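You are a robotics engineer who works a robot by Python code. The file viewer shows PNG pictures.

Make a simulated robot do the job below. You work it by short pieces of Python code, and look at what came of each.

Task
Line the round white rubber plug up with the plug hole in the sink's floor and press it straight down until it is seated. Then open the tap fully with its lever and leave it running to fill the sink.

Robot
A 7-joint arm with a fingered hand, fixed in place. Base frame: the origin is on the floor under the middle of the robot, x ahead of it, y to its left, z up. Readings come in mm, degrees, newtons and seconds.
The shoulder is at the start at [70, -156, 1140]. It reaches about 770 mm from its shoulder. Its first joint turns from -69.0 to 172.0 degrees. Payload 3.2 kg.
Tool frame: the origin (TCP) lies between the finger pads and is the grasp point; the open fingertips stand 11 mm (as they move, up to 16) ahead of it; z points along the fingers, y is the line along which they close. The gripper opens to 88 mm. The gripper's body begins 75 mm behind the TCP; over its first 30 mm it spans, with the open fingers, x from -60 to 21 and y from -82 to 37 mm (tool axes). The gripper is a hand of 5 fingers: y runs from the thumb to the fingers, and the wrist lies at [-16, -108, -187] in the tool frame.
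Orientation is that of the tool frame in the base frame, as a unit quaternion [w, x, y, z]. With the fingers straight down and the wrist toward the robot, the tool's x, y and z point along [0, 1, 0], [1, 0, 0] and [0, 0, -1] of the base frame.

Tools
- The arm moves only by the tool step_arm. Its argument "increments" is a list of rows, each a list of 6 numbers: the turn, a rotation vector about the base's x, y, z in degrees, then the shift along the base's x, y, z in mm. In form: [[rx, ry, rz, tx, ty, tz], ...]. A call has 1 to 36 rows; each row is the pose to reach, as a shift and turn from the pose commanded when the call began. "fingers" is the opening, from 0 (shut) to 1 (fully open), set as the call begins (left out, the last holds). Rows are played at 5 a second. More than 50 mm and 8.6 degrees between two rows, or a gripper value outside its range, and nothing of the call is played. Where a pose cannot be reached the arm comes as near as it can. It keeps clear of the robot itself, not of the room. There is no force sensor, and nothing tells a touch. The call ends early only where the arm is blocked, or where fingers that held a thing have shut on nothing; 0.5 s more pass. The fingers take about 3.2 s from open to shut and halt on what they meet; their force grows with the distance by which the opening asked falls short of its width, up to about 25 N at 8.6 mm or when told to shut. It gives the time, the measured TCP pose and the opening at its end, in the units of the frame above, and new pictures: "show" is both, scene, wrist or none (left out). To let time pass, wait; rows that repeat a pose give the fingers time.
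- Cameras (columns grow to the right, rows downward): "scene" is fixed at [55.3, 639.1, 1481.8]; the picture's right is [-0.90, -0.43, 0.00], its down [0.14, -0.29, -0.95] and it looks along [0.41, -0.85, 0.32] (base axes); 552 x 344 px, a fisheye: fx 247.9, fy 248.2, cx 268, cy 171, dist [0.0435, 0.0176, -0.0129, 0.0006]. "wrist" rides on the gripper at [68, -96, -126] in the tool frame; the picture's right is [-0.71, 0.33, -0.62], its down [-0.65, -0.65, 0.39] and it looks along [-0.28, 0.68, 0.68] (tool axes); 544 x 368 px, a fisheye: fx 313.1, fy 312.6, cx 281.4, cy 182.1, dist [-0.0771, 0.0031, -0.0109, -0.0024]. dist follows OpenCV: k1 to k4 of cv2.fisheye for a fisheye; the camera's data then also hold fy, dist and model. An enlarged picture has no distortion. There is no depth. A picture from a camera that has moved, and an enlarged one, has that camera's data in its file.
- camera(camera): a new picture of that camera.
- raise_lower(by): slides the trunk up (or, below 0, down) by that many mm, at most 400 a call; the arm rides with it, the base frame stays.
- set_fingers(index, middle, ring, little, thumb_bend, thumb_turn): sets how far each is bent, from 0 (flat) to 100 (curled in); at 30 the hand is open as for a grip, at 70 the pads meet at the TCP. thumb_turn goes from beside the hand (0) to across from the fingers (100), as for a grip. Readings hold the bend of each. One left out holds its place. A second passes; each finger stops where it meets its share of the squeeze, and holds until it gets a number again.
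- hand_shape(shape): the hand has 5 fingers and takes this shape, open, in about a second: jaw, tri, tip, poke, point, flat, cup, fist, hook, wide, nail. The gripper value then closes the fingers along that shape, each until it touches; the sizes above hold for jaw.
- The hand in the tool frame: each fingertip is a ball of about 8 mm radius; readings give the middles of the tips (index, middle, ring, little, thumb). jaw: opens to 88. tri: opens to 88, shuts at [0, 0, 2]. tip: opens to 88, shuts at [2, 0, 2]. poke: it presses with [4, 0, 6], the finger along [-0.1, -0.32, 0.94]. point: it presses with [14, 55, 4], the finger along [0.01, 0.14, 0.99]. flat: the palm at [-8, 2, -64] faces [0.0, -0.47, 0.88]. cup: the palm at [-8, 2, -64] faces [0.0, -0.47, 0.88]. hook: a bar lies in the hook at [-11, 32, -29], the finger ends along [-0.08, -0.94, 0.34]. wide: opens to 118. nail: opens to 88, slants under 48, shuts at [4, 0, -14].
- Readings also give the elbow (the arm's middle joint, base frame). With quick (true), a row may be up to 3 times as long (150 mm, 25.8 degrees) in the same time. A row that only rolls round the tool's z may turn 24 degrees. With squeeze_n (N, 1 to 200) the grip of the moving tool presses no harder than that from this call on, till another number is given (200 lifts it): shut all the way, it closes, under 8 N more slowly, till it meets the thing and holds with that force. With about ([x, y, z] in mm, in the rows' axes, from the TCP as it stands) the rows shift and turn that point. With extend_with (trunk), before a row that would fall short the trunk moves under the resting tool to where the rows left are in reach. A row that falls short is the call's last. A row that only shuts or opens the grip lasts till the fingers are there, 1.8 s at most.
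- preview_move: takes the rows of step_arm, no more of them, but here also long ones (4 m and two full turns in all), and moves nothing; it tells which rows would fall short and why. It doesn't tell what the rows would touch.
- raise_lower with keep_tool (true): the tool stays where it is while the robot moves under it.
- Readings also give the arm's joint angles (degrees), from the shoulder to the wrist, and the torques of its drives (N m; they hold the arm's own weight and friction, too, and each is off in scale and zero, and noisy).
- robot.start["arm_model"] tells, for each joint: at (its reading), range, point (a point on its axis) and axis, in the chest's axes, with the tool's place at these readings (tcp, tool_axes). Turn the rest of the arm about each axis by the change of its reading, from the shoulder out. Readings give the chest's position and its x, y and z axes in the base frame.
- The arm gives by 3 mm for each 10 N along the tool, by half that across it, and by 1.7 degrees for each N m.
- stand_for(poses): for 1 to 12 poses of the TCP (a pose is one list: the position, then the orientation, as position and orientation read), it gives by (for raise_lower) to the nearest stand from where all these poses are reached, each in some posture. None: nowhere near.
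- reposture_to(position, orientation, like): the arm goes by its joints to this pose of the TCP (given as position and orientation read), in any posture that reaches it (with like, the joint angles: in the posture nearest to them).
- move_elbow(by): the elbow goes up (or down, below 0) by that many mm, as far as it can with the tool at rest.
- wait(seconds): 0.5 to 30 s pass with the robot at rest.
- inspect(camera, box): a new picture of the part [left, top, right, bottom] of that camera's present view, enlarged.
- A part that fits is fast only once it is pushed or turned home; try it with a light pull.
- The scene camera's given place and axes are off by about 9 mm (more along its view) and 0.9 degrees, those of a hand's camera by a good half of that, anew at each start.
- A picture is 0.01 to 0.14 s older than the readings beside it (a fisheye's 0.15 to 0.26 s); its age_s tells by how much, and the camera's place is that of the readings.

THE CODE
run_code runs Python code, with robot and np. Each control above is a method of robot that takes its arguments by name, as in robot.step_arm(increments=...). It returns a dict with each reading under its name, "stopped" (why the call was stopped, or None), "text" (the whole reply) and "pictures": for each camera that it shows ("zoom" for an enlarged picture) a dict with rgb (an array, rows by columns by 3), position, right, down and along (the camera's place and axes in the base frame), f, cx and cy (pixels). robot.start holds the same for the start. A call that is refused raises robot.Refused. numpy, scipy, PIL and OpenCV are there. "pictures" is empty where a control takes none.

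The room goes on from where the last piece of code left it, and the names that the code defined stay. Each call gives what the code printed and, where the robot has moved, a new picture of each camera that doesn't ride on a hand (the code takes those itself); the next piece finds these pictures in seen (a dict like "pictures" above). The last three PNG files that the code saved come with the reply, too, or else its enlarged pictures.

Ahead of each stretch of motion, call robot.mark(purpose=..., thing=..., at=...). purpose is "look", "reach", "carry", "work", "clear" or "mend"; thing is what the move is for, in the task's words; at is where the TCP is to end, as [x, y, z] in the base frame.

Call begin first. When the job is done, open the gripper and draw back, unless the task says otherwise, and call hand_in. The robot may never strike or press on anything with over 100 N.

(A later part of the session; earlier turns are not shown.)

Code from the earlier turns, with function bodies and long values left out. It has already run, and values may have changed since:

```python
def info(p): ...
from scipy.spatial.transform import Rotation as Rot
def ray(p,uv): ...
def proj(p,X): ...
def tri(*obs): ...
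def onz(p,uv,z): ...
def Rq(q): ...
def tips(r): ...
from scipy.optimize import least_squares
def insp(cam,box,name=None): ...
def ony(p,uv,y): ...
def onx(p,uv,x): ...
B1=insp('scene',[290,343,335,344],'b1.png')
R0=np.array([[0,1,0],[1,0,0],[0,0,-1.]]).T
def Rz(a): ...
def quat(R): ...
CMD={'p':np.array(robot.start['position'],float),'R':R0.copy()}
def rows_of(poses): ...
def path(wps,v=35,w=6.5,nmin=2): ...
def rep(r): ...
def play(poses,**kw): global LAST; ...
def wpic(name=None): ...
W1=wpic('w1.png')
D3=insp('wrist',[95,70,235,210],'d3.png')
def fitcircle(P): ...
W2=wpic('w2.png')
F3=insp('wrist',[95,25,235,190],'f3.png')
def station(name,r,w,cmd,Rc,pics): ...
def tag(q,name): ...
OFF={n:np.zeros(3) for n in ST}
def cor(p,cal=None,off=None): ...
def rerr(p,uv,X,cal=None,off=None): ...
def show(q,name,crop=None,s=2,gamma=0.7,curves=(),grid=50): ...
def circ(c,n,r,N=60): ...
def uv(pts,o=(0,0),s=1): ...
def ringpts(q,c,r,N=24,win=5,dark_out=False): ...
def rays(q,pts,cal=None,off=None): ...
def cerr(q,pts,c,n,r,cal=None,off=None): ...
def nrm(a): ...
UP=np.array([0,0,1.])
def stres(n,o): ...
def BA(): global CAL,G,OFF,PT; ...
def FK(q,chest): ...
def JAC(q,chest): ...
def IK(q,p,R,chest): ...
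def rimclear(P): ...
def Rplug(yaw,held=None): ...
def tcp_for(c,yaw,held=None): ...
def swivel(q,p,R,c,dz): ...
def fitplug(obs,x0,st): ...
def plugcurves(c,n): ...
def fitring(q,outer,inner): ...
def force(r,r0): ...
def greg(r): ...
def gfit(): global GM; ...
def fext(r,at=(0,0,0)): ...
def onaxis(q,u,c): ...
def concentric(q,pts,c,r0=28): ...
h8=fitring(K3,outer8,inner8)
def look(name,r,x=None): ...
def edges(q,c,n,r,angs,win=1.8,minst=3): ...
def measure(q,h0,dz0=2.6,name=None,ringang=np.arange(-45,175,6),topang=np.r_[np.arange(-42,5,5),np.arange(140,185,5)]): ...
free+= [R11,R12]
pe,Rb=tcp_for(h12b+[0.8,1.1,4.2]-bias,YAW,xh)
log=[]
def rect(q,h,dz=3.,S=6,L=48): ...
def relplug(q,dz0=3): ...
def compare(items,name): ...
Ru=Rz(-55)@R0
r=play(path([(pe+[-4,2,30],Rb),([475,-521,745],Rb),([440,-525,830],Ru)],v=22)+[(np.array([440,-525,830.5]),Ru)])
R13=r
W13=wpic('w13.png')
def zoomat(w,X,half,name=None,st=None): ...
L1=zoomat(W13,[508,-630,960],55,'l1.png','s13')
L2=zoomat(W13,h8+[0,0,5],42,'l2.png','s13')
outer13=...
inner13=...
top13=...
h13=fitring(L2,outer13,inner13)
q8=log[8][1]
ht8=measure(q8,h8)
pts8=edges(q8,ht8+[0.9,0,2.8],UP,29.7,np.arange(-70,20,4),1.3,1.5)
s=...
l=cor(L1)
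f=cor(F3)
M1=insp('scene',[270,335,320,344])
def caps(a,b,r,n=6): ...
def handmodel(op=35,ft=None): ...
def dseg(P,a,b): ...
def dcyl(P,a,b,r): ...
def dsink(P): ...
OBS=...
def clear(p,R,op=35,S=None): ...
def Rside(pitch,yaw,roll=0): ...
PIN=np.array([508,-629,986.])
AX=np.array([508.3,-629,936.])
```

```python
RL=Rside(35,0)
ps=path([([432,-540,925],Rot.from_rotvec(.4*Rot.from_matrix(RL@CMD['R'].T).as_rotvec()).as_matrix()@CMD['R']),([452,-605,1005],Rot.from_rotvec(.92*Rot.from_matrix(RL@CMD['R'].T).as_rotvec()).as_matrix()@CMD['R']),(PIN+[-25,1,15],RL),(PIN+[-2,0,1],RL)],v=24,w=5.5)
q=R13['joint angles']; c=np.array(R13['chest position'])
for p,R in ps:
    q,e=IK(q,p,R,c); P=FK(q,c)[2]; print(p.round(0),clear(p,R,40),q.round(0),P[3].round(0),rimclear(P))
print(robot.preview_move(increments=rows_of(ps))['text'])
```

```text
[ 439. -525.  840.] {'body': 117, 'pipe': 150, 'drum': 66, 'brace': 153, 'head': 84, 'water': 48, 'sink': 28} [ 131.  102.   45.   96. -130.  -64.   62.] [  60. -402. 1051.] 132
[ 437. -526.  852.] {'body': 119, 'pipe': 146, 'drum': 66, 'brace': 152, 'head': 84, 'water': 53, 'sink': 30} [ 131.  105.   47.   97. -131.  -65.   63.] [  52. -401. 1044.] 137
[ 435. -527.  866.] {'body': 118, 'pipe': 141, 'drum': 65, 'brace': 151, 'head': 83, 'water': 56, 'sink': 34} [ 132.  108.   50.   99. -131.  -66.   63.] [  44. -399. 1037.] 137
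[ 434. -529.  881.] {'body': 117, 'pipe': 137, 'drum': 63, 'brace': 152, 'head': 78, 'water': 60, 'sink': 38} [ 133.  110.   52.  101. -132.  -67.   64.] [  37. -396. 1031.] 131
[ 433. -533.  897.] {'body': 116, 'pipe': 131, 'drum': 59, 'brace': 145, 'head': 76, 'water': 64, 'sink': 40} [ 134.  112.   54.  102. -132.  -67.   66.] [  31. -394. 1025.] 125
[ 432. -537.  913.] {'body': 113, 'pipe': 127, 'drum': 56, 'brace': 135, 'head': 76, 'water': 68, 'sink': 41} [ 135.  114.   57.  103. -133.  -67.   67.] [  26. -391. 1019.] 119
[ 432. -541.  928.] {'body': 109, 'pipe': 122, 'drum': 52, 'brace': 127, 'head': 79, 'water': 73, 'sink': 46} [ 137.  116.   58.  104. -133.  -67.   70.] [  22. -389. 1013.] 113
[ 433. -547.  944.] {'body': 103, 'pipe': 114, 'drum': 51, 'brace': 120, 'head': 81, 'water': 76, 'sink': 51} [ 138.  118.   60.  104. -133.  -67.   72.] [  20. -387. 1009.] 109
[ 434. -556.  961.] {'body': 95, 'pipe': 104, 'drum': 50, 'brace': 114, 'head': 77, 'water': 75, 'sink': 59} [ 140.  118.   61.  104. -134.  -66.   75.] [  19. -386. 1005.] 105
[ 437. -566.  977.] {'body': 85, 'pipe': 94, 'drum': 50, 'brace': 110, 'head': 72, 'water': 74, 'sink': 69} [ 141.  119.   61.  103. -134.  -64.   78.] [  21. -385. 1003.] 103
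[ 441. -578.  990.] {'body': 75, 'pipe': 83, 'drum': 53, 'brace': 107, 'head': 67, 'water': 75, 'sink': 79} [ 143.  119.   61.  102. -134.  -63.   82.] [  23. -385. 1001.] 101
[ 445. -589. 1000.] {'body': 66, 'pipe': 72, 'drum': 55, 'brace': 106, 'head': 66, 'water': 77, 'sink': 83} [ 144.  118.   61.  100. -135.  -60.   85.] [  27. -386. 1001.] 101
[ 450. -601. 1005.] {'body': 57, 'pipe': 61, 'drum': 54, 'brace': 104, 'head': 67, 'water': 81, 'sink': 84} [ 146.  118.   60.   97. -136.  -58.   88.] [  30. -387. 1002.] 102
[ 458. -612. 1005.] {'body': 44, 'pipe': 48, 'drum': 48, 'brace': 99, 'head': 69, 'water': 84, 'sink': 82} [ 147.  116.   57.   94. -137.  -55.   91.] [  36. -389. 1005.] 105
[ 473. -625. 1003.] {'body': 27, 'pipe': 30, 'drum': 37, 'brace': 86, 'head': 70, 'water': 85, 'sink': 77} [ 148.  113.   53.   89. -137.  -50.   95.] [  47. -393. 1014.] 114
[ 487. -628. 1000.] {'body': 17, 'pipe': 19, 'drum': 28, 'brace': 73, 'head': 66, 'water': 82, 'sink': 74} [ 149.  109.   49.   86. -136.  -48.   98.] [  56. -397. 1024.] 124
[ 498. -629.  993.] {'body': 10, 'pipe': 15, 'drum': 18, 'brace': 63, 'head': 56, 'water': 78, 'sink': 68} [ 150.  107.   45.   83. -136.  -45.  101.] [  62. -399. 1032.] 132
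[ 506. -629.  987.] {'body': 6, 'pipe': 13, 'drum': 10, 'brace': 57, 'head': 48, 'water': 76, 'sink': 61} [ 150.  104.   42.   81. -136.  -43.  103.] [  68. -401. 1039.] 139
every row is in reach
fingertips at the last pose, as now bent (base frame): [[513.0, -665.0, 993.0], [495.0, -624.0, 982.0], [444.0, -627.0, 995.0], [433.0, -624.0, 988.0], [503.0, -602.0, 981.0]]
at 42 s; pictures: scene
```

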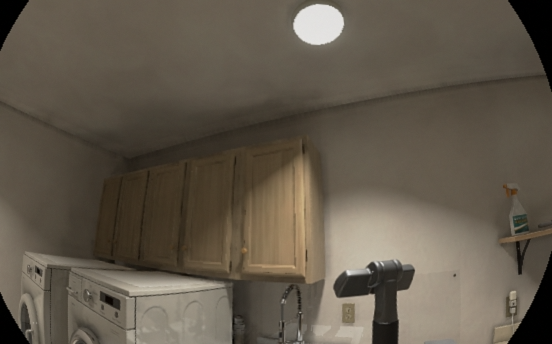

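```python
robot.mark(purpose='reach',thing='tap lever',at=PIN.tolist())
rv=Rot.from_matrix(RL@CMD['R'].T).as_rotvec()
ps=path([([432,-540,925],Rot.from_rotvec(.4*rv).as_matrix()@CMD['R']),([452,-605,1005],Rot.from_rotvec(.92*rv).as_matrix()@CMD['R']),(PIN+[-25,1,15],RL)],v=24,w=5.5)+[(PIN+[-24,1,14.5],RL)]
r=play(ps,fingers=0.38); R14=r; print(r['fingertips']); fext(r)
W14=wpic('w14.png'); station('s14',R14,dict(W14),CMD['p']+[.3,.7,0],RL,[W14]); OFF['s14']=np.zeros(3)
def levercurves(top=(507.9,-628.7,1001.7),root=(508.1,-629.5,958.6)):
    return [(np.linspace(top,root,10),'red')]
N1=zoomat(W14,[500,-629,985],75,None,'s14'); show(N1,'n1.png',curves=levercurves()+[(tips(r),'cyan')])
N2=insp('scene',[275,335,345,344]); show(N2,'n2.png',curves=levercurves()+[(tips(r),'cyan')])
```

```text
{'stopped': None, 'time_s': 45.4, 'position': [484.0, -627.6, 1000.3], 'orientation': [0.0, 0.888, -0.001, 0.46], 'width': 32.5, 'bend': [55.0, 54.0, 95.0, 97.0, 55.0, 100.0], 'joint angles': [146.2, 108.6, 51.5, 86.4, -136.1, -48.2, 99.1], 'joint torques': [4.7, -8.12, 6.22, 2.19, -0.83, 1.24, 0.02], 'elbow': [51.6, -395.3, 1028.4], 'chest position': [1.1, -1.9, 1086.5]}
meas-cmd [ 0.   0.4 -0.2] [ 0.05  0.23 -0.1 ]
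[[9.0, 24.0, 2.3], [-8.5, 24.1, 4.1], [-28.8, -3.8, -46.7], [-42.3, -5.4, -52.7], [-0.4, -24.9, 2.1]]
force on hand [ 1.5 -0.3  1.1] dtau [-0.35  1.92 -0.52 -0.08  0.01 -0.21  0.09] resid [ 0.25  1.12 -0.01  0.33  0.01  0.17  0.13]
at 45 s; pictures: scene, w14.png, n1.png, n2.png
```

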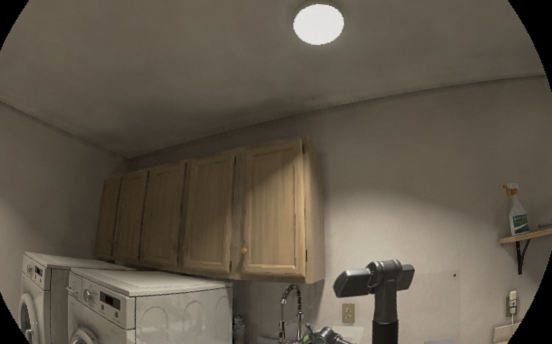

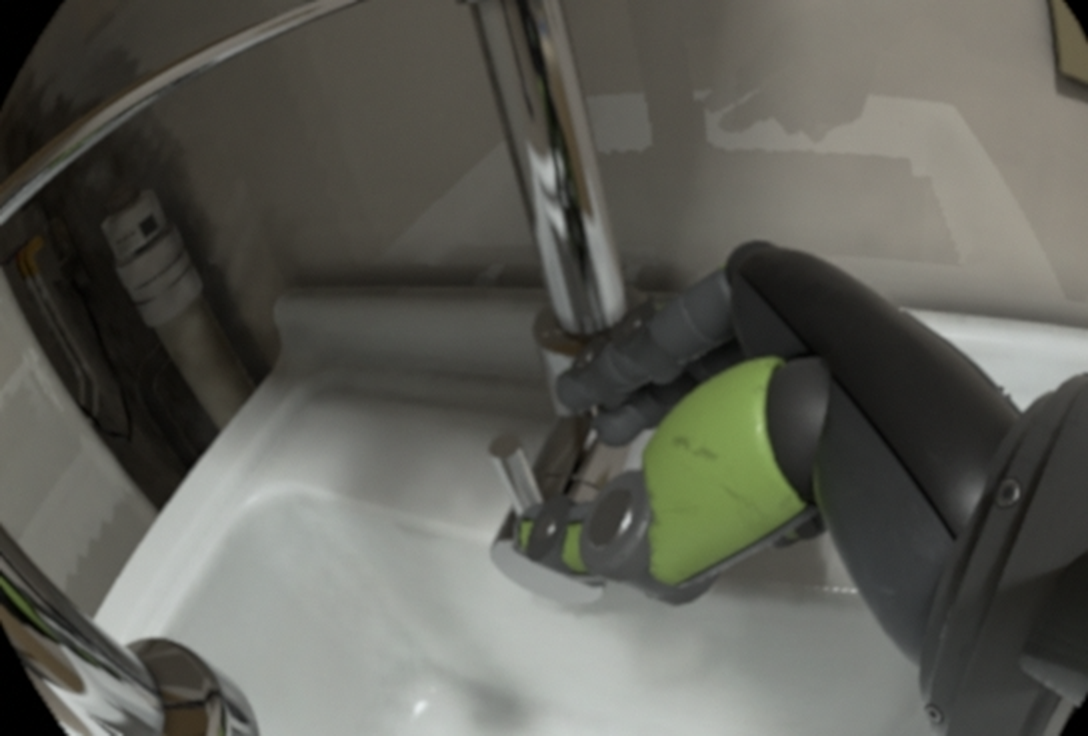

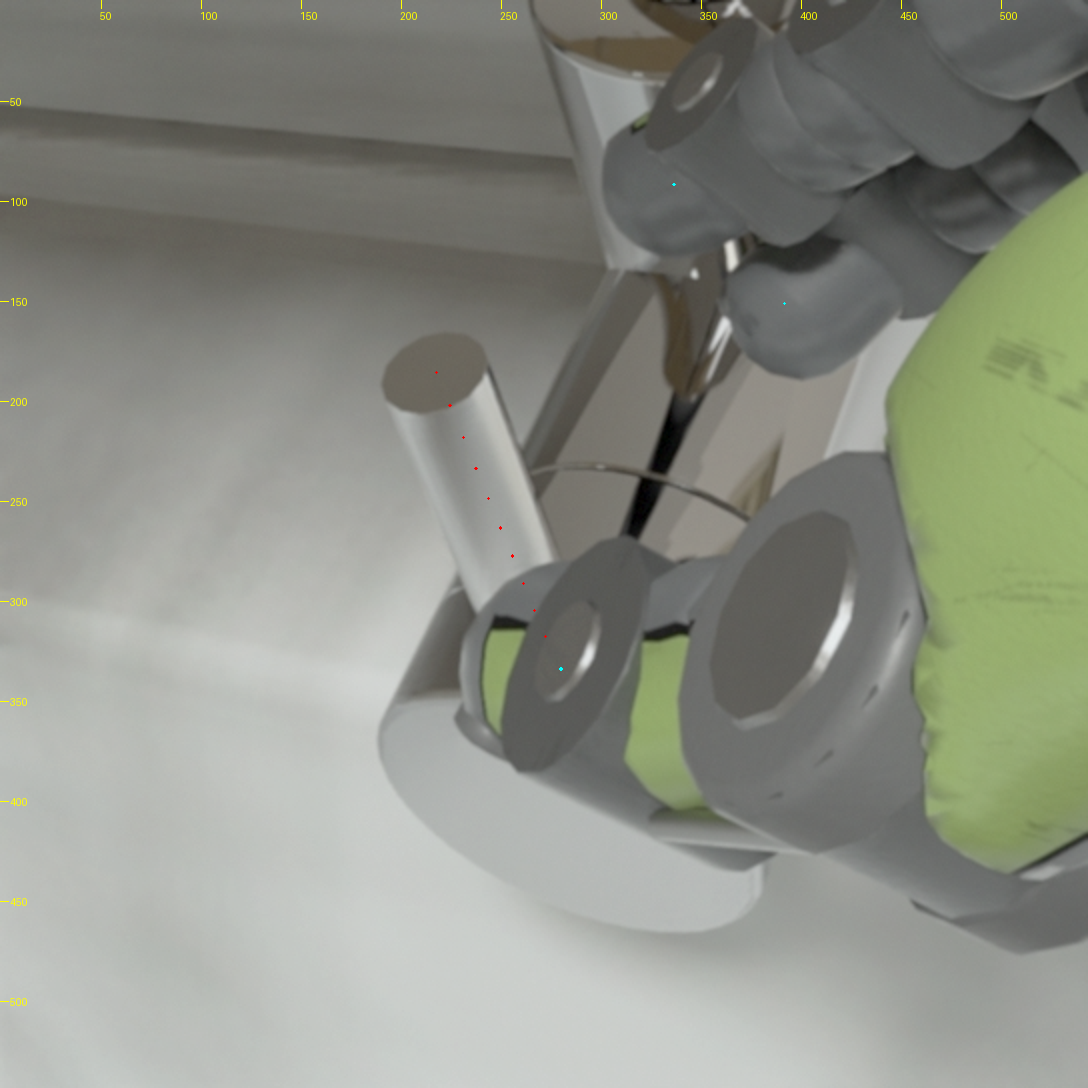

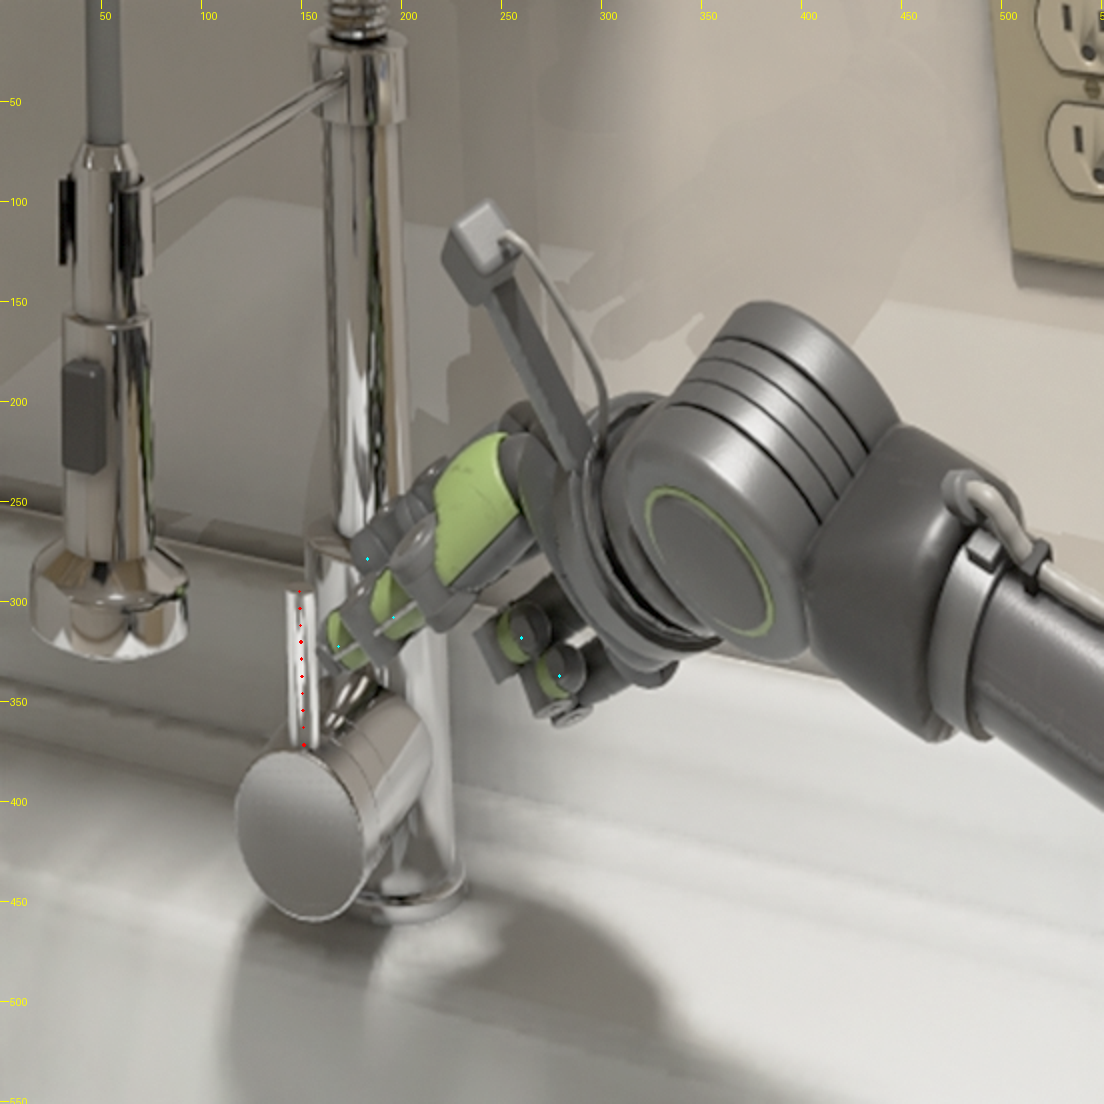

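```python
free+=[R13,R14]
pL=PIN+[-1,0,1.5]
r=play(path([(pL,RL)],v=9)); R15=r; free+=[R15,R15]; gfit()
r=play([(pL,RL)],fingers=0,squeeze_n=10); R16=r; print(r['fingertips']); fext(r)
def llook(name,r):
    w=wpic(); station(name,r,dict(w),r['position'],RL,[w]); OFF[name]=np.zeros(3)
    a=zoomat(w,np.array(r['position'])+[0,0,-12],75,None,name); show(a,name+'w.png',curves=levercurves()+[(tips(r),'cyan')])
    b=insp('scene',[272,343,335,344]); show(b,name+'s.png',curves=levercurves()+[(tips(r),'cyan')]); return w,a,b
V16=llook('s16',r)
```

```text
{'stopped': None, 'time_s': 46.5, 'position': [506.1, -629.3, 987.0], 'orientation': [0.0, 0.888, -0.001, 0.459], 'width': 32.5, 'bend': [55.0, 54.0, 95.0, 97.0, 55.0, 100.0], 'joint angles': [146.2, 102.7, 44.6, 81.6, -135.8, -43.4, 105.1], 'joint torques': [4.94, -9.06, 6.27, 1.28, -0.9, 1.33, 0.03], 'elbow': [67.5, -402.5, 1044.3], 'chest position': [1.1, -1.9, 1086.5]}
meas-cmd [-0.9 -0.3 -0.5] [ 0.05  0.33 -0.1 ]
[ 8.54 -0.44 -0.5   0.65  0.58 -0.21  0.25  0.54  0.47 -0.15  0.26 -0.13 -0.2  -0.03 -0.06]
[[-0.51 -0.28  0.04  0.44  0.07  0.14 -0.06]
 [ 0.57  0.22  0.2   0.12 -0.04 -0.12 -0.01]
 [-0.11 -0.37 -0.03 -0.12  0.11  0.11 -0.07]
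 [ 0.92 -0.    0.19  0.38 -0.16 -0.07  0.01]
 [-0.08 -0.41  0.07 -0.12  0.11  0.04 -0.05]
 [ 0.28 -0.58  0.07 -0.05 -0.13 -0.01  0.01]
 [ 0.38  0.31 -0.11 -0.5  -0.14 -0.06 -0.01]
 [ 0.11 -0.54  0.17 -0.27  0.12 -0.05 -0.04]
 [-0.25 -0.06 -0.03 -0.14  0.14 -0.06  0.01]
 [-0.13  1.09 -0.1   0.28 -0.02 -0.1   0.06]
 [-0.48  0.28 -0.17 -0.04 -0.04  0.09  0.07]
 [-0.48  0.28 -0.17 -0.04 -0.04  0.09  0.07]]
{'stopped': None, 'time_s': 49.1, 'position': [507.1, -626.9, 987.2], 'orientation': [0.0, 0.888, 0.0, 0.459], 'width': 6.9, 'bend': [68.0, 68.0, 98.0, 99.0, 67.0, 100.0], 'joint angles': [146.1, 102.7, 44.6, 81.7, -135.8, -43.4, 105.2], 'joint torques': [5.53, -9.01, 6.8, 0.62, -0.99, 1.19, 0.01], 'elbow': [67.5, -402.5, 1044.3], 'chest position': [1.2, -1.6, 1086.5]}
meas-cmd [ 0.1  2.1 -0.3] [0.   0.33 0.  ]
[[8.7, 10.4, 1.1], [-9.1, 10.1, 2.2], [-29.1, -3.8, -51.1], [-41.1, -5.9, -55.9], [-0.3, -11.1, 1.8]]
force on hand [ 0.3  1.4 -0.3] dtau [ 0.11  0.31  0.36 -0.69 -0.13 -0.05  0.05] resid [ 0.01  0.12  0.09 -0.09  0.06  0.02  0.02]
at 49 s; pictures: scene, s16w.png, s16s.png
```

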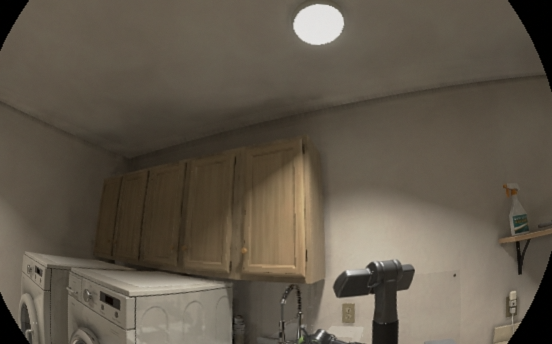

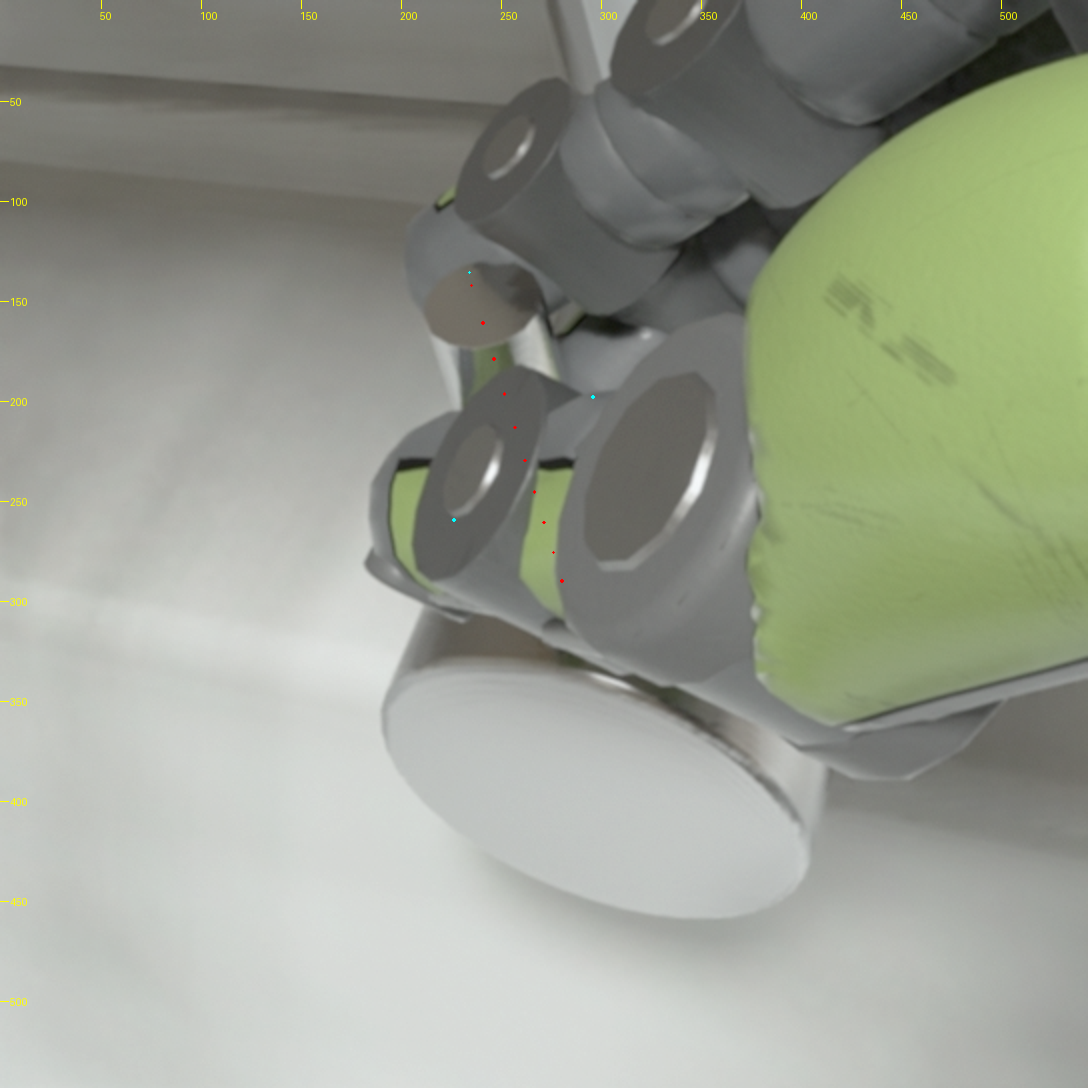

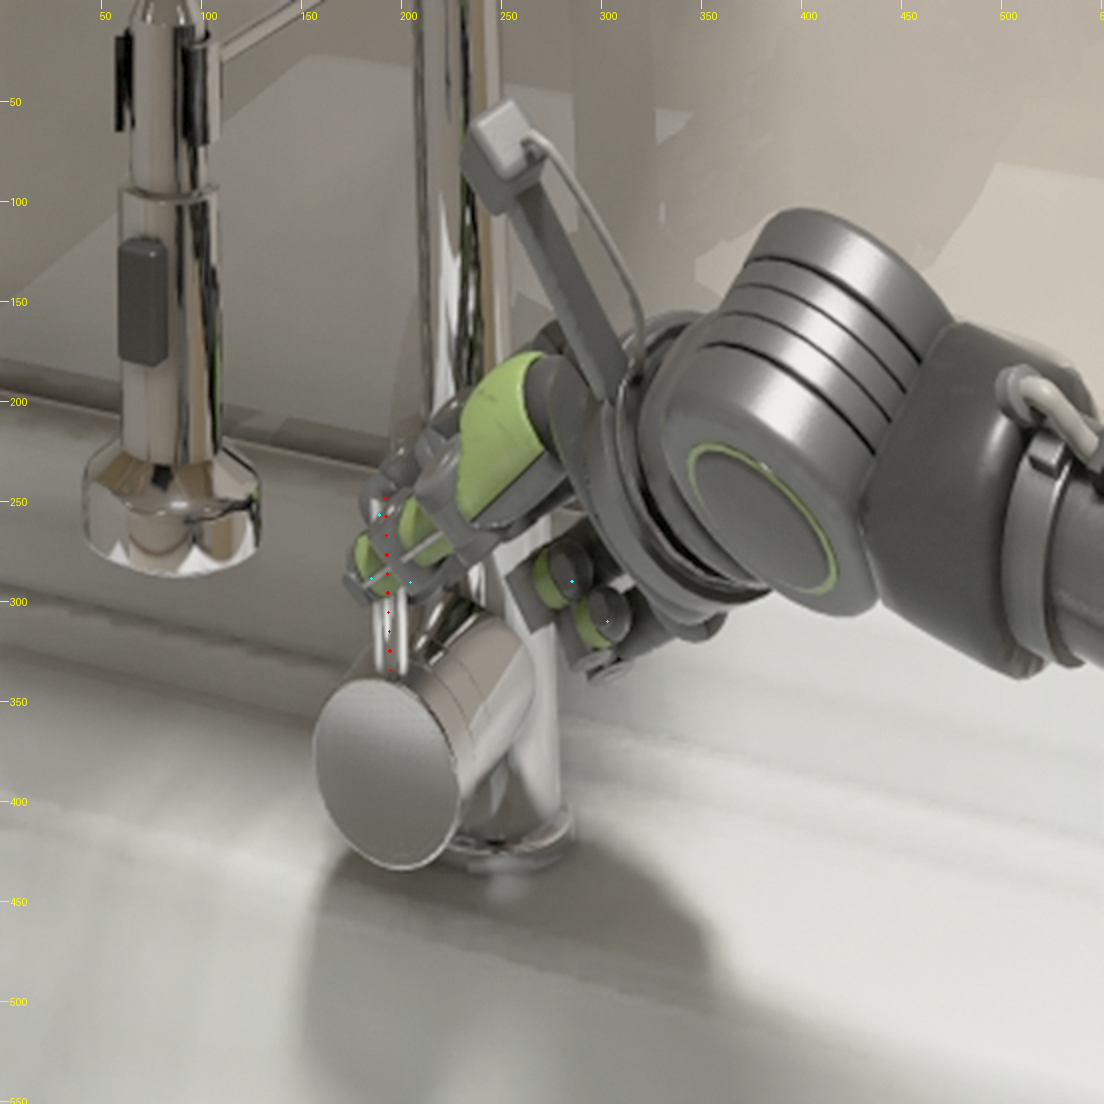

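```python
robot.mark(purpose='work',thing='tap lever',at=(pL+[0,25,-18]).round(0).tolist())
r=play([(pL+np.array(d),RL) for d in ([0,3,-.6],[0,6,-1.5],[0,6.2,-1.6])]); R17=r; print(r['fingertips']); fext(r)
V17=llook('s17',r)
```

```text
{'stopped': None, 'time_s': 50.0, 'position': [506.7, -623.0, 987.4], 'orientation': [0.001, 0.888, -0.001, 0.459], 'width': 6.9, 'bend': [68.0, 66.0, 100.0, 100.0, 68.0, 100.0], 'joint angles': [146.0, 103.3, 44.8, 83.2, -137.2, -44.2, 106.3], 'joint torques': [4.44, -9.11, 5.43, 2.29, -0.2, 1.49, 0.03], 'elbow': [63.5, -401.4, 1043.0], 'chest position': [-0.3, -3.5, 1086.7]}
meas-cmd [-0.3 -0.2  1.5] [-0.05  0.33 -0.15]
[[8.4, 10.9, 2.5], [-9.0, 11.7, 2.2], [-27.6, -2.4, -54.9], [-41.7, -4.9, -60.9], [-0.6, -9.7, 2.5]]
force on hand [-3.9 -1.6  2.7] dtau [-0.96  0.11 -1.03  0.94  0.69  0.27  0.07] resid [-0.16  0.35  0.41 -0.28  0.18  0.07  0.13]
at 51 s; pictures: scene, s17w.png, s17s.png
```

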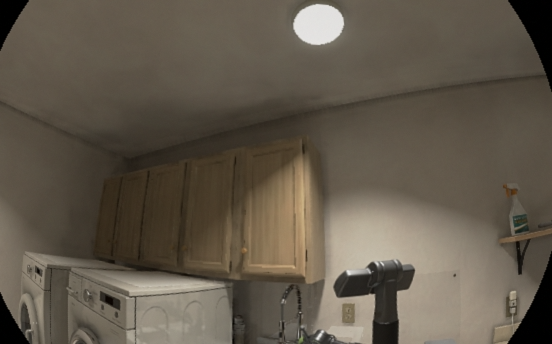

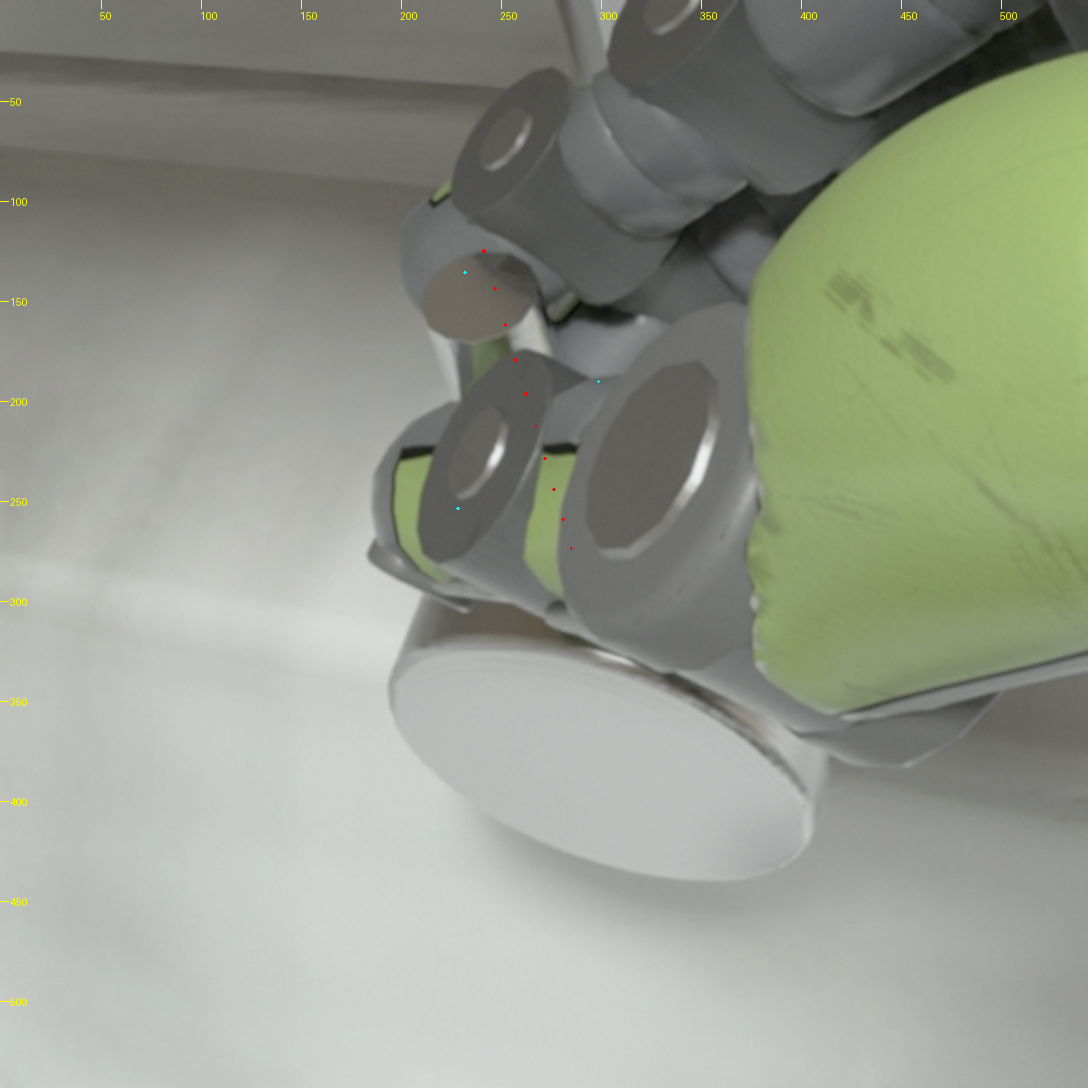

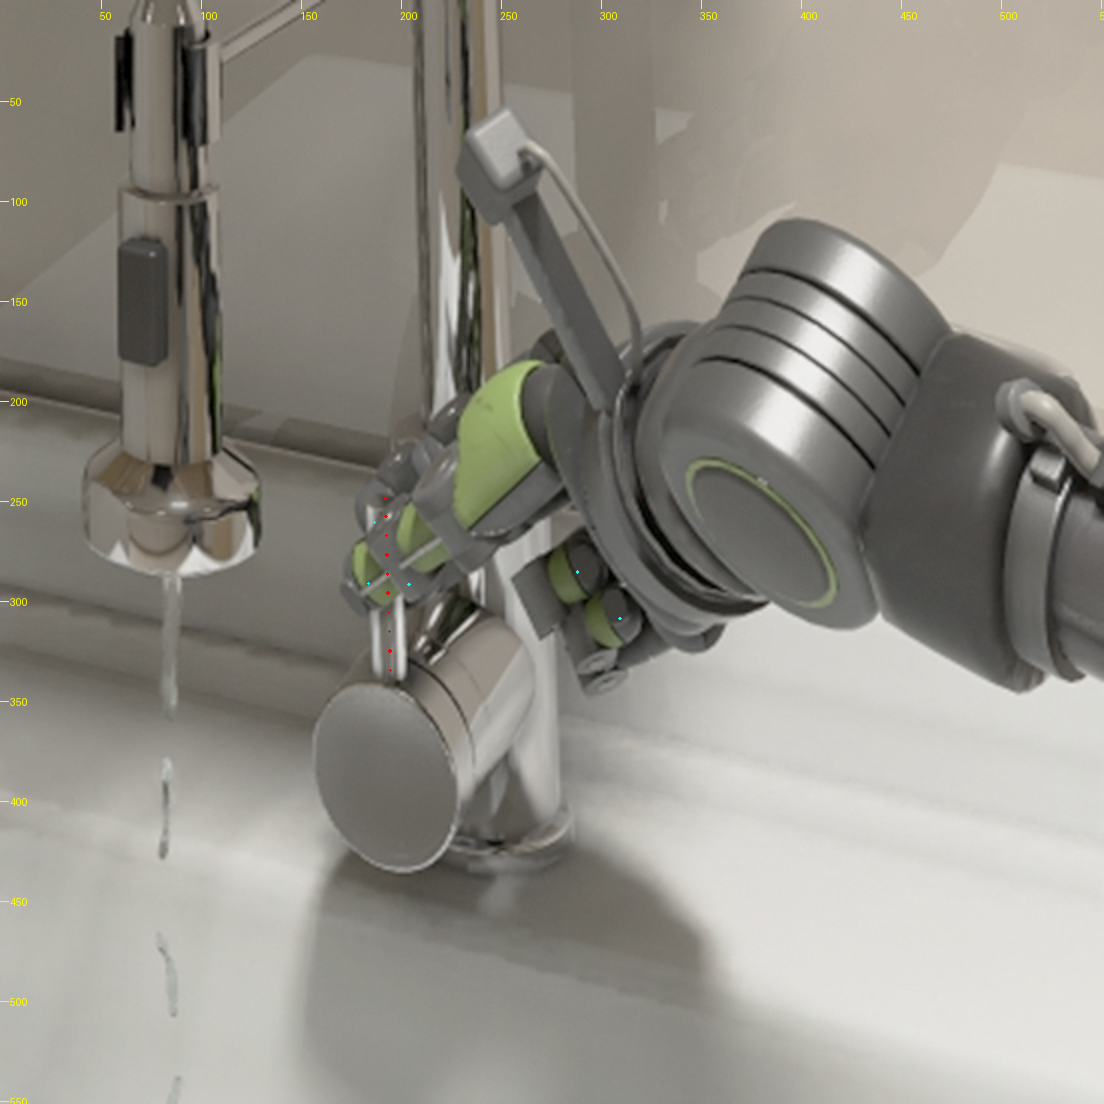

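```python
PIV=np.array([508,-637,936.])
def Rx(a): return Rot.from_euler('x',a,degrees=True).as_matrix()
def arc(a,dx=-1.2):
    return (PIV+Rx(-a)@(pL-PIV)+[dx,0,0], Rx(-.65*max(0,a-6))@RL)
for a in (7,20,30,40,45): print(a,arc(a)[0].round(1),clear(*arc(a),8))
print(robot.preview_move(increments=rows_of([arc(a) for a in (10,20,30,45)]))['text'])
r=play([arc(a) for a in (9,12.5,16,19.5,22,23)]); R18=r; print(r['fingertips']); fext(r)
V18=llook('s18',r)
```

```text
7 [ 505.8 -622.8  986.1] {'body': 24, 'pipe': 28, 'drum': 9, 'brace': 58, 'head': 46, 'water': 78, 'sink': 60}
20 [ 505.8 -611.9  981.7] {'body': 35, 'pipe': 43, 'drum': 7, 'brace': 69, 'head': 43, 'water': 66, 'sink': 59}
30 [ 505.8 -604.3  976.6] {'body': 43, 'pipe': 52, 'drum': 4, 'brace': 83, 'head': 41, 'water': 58, 'sink': 57}
40 [ 505.8 -597.8  970.3] {'body': 51, 'pipe': 60, 'drum': 4, 'brace': 102, 'head': 44, 'water': 51, 'sink': 53}
45 [ 505.8 -594.9  966.8] {'body': 55, 'pipe': 64, 'drum': 5, 'brace': 113, 'head': 47, 'water': 48, 'sink': 51}
would fall short: row 4 (row 4: joint 5 at its end (1 is at the shoulder); short by 14.0 mm and 10.0 degrees; another posture of the arm reaches the last pose; with extend_with the robot looks for a place from which the rows are in reach)
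fingertips at the last pose, as now bent (base frame): [[513.0, -602.0, 977.0], [504.0, -608.0, 963.0], [445.0, -589.0, 974.0], [433.0, -590.0, 965.0], [508.0, -586.0, 961.0]]
{'stopped': None, 'time_s': 56.5, 'position': [505.9, -609.5, 980.9], 'orientation': [0.084, 0.882, 0.047, 0.461], 'width': 6.9, 'bend': [68.0, 68.0, 100.0, 100.0, 68.0, 100.0], 'joint angles': [144.7, 108.0, 43.2, 91.1, -156.6, -42.8, 114.7], 'joint torques': [4.32, -8.01, 4.88, 1.94, -0.34, 1.02, 0.03], 'elbow': [52.6, -398.9, 1026.1], 'chest position': [-0.2, -3.2, 1086.7]}
meas-cmd [0.1 0.  0.6] [ 0.01 -0.16  0.35]
[[8.4, 10.9, 2.5], [-9.7, 10.2, 3.9], [-27.9, -1.3, -55.7], [-41.7, -4.9, -60.9], [-0.6, -9.7, 2.5]]
force on hand [-2.2 -1.6  3.4] dtau [-0.82  0.67 -1.69  0.36  0.75  0.1   0.04] resid [ 0.42  0.28  0.22 -0.34  0.26  0.02  0.13]
at 58 s; pictures: scene, s18w.png, s18s.png
```

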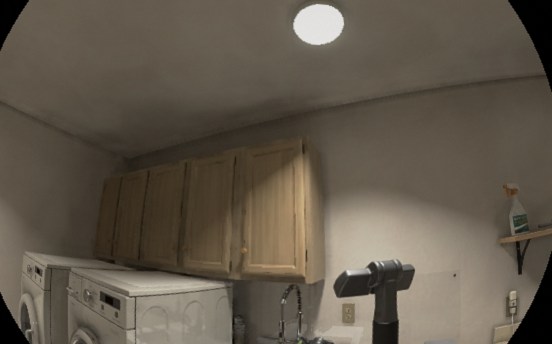

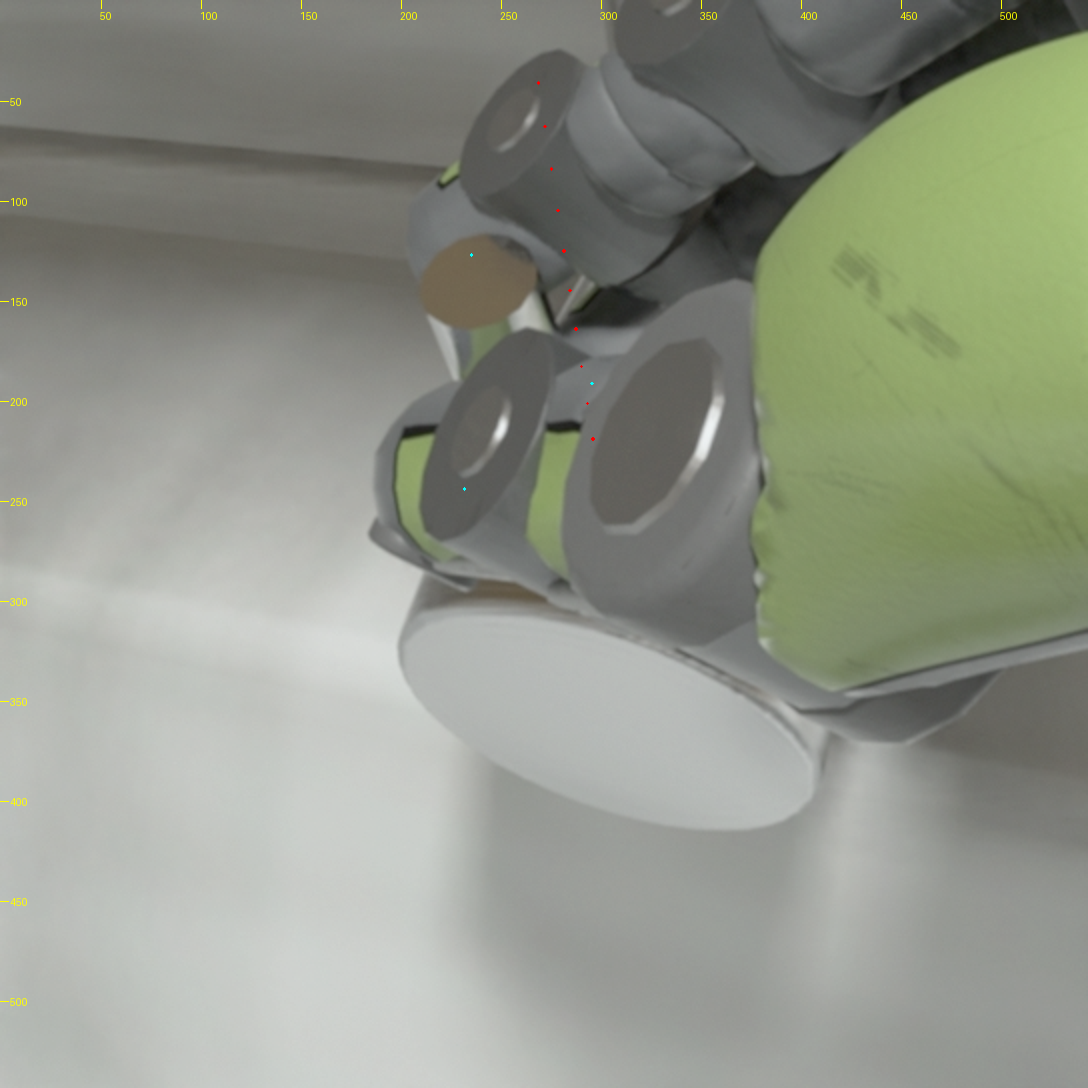

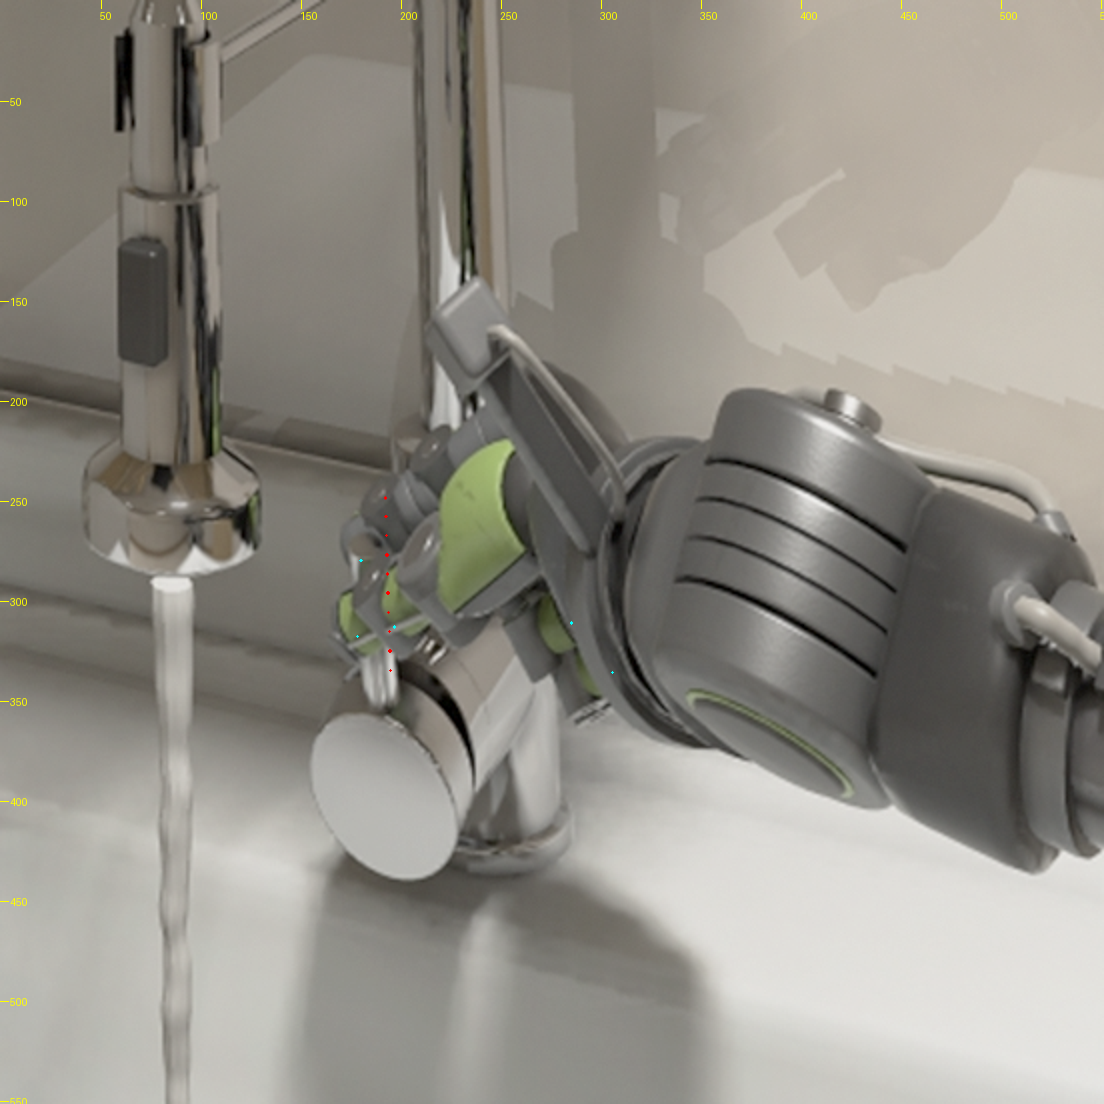

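```python
R23=arc(23)[1]
def arc2(a): return (PIV+Rx(-a)@(pL-PIV)+[-1.8,0,0],R23)
a=23; hist=[]
while a<52:
    seq=[a+3.5,a+7,a+9] if a==23 else [a+2.5,a+4]
    r=play([arc2(x) for x in seq]); a=seq[-1]; F=fext(r)
    t=Rx(-a-9)@np.array([0,1,0.]); lag=(CMD['p']-np.array(r['position']))@t; print('angle',a,'Ft',round(F@t,1),'lag',round(lag,1),r['fingertips']); hist.append((a,r))
    if r['stopped'] or F@t<-7 or np.linalg.norm(F)>14: break
V19=llook('s19',r)
```

```text
{'stopped': None, 'time_s': 62.4, 'position': [505.4, -602.7, 976.7], 'orientation': [0.085, 0.882, 0.046, 0.461], 'width': 7.2, 'bend': [70.0, 68.0, 100.0, 100.0, 68.0, 100.0], 'joint angles': [144.6, 108.7, 42.7, 92.5, -158.2, -43.4, 116.0], 'joint torques': [3.54, -6.98, 4.72, 2.11, -0.13, 0.77, 0.0], 'elbow': [53.5, -397.1, 1026.0], 'chest position': [-0.4, -1.8, 1084.4]}
meas-cmd [0.2 0.2 1.3] [-0.04 -0.17  0.2 ]
force on hand [ 1.8 -4.2  3.7] dtau [-1.57  1.6  -1.85  0.49  0.99 -0.11  0.01] resid [ 0.25  0.47  0.53 -0.43  0.33  0.08  0.16]
angle 32 Ft -5.6 lag 0.7 [[8.2, 10.4, 1.1], [-9.0, 11.5, 2.9], [-27.9, -1.3, -55.7], [-41.7, -4.9, -60.9], [-1.2, -11.4, 2.3]]
{'stopped': None, 'time_s': 63.4, 'position': [504.8, -600.0, 975.4], 'orientation': [0.085, 0.882, 0.046, 0.461], 'width': 5.7, 'bend': [68.0, 67.0, 100.0, 100.0, 68.0, 100.0], 'joint angles': [144.5, 109.2, 42.4, 93.2, -158.9, -43.7, 116.6], 'joint torques': [3.25, -6.94, 4.55, 2.22, -0.05, 0.9, -0.02], 'elbow': [52.7, -396.9, 1021.9], 'chest position': [-0.8, -1.7, 1084.4]}
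meas-cmd [-0.4  0.3  2.4] [-0.04 -0.17  0.2 ]
force on hand [ 0.4 -4.   4.4] dtau [-1.83  1.58 -2.02  0.58  1.08  0.03 -0.01] resid [ 0.12  0.56  0.68 -0.45  0.34  0.12  0.15]
angle 36 Ft -5.9 lag 1.5 [[8.2, 10.4, 1.1], [-9.0, 11.5, 2.9], [-27.9, -1.3, -55.7], [-41.7, -4.9, -60.9], [-0.3, -10.5, 1.8]]
{'stopped': None, 'time_s': 64.2, 'position': [503.4, -599.1, 974.9], 'orientation': [0.086, 0.881, 0.046, 0.462], 'width': 5.7, 'bend': [68.0, 67.0, 100.0, 100.0, 68.0, 100.0], 'joint angles': [144.5, 109.5, 42.3, 93.7, -159.6, -43.9, 117.1], 'joint torques': [2.83, -6.74, 3.41, 3.08, 0.55, 0.94, -0.02], 'elbow': [49.2, -396.8, 1021.6], 'chest position': [-1.3, -1.2, 1085.2]}
meas-cmd [-1.8 -1.3  4.6] [-0.15 -0.33  0.16]
force on hand [ 1.4 -7.4  5.9] dtau [-2.23  1.75 -3.16  1.42  1.69  0.08 -0.01] resid [ 0.49  0.49  0.77 -0.65  0.53  0.07  0.22]
angle 40 Ft -9.3 lag 4.3 [[8.9, 10.1, 0.9], [-9.0, 11.5, 2.9], [-27.9, -1.3, -55.7], [-41.7, -4.9, -60.9], [-0.8, -10.5, 2.2]]
at 64 s; pictures: scene, s19w.png, s19s.png
```

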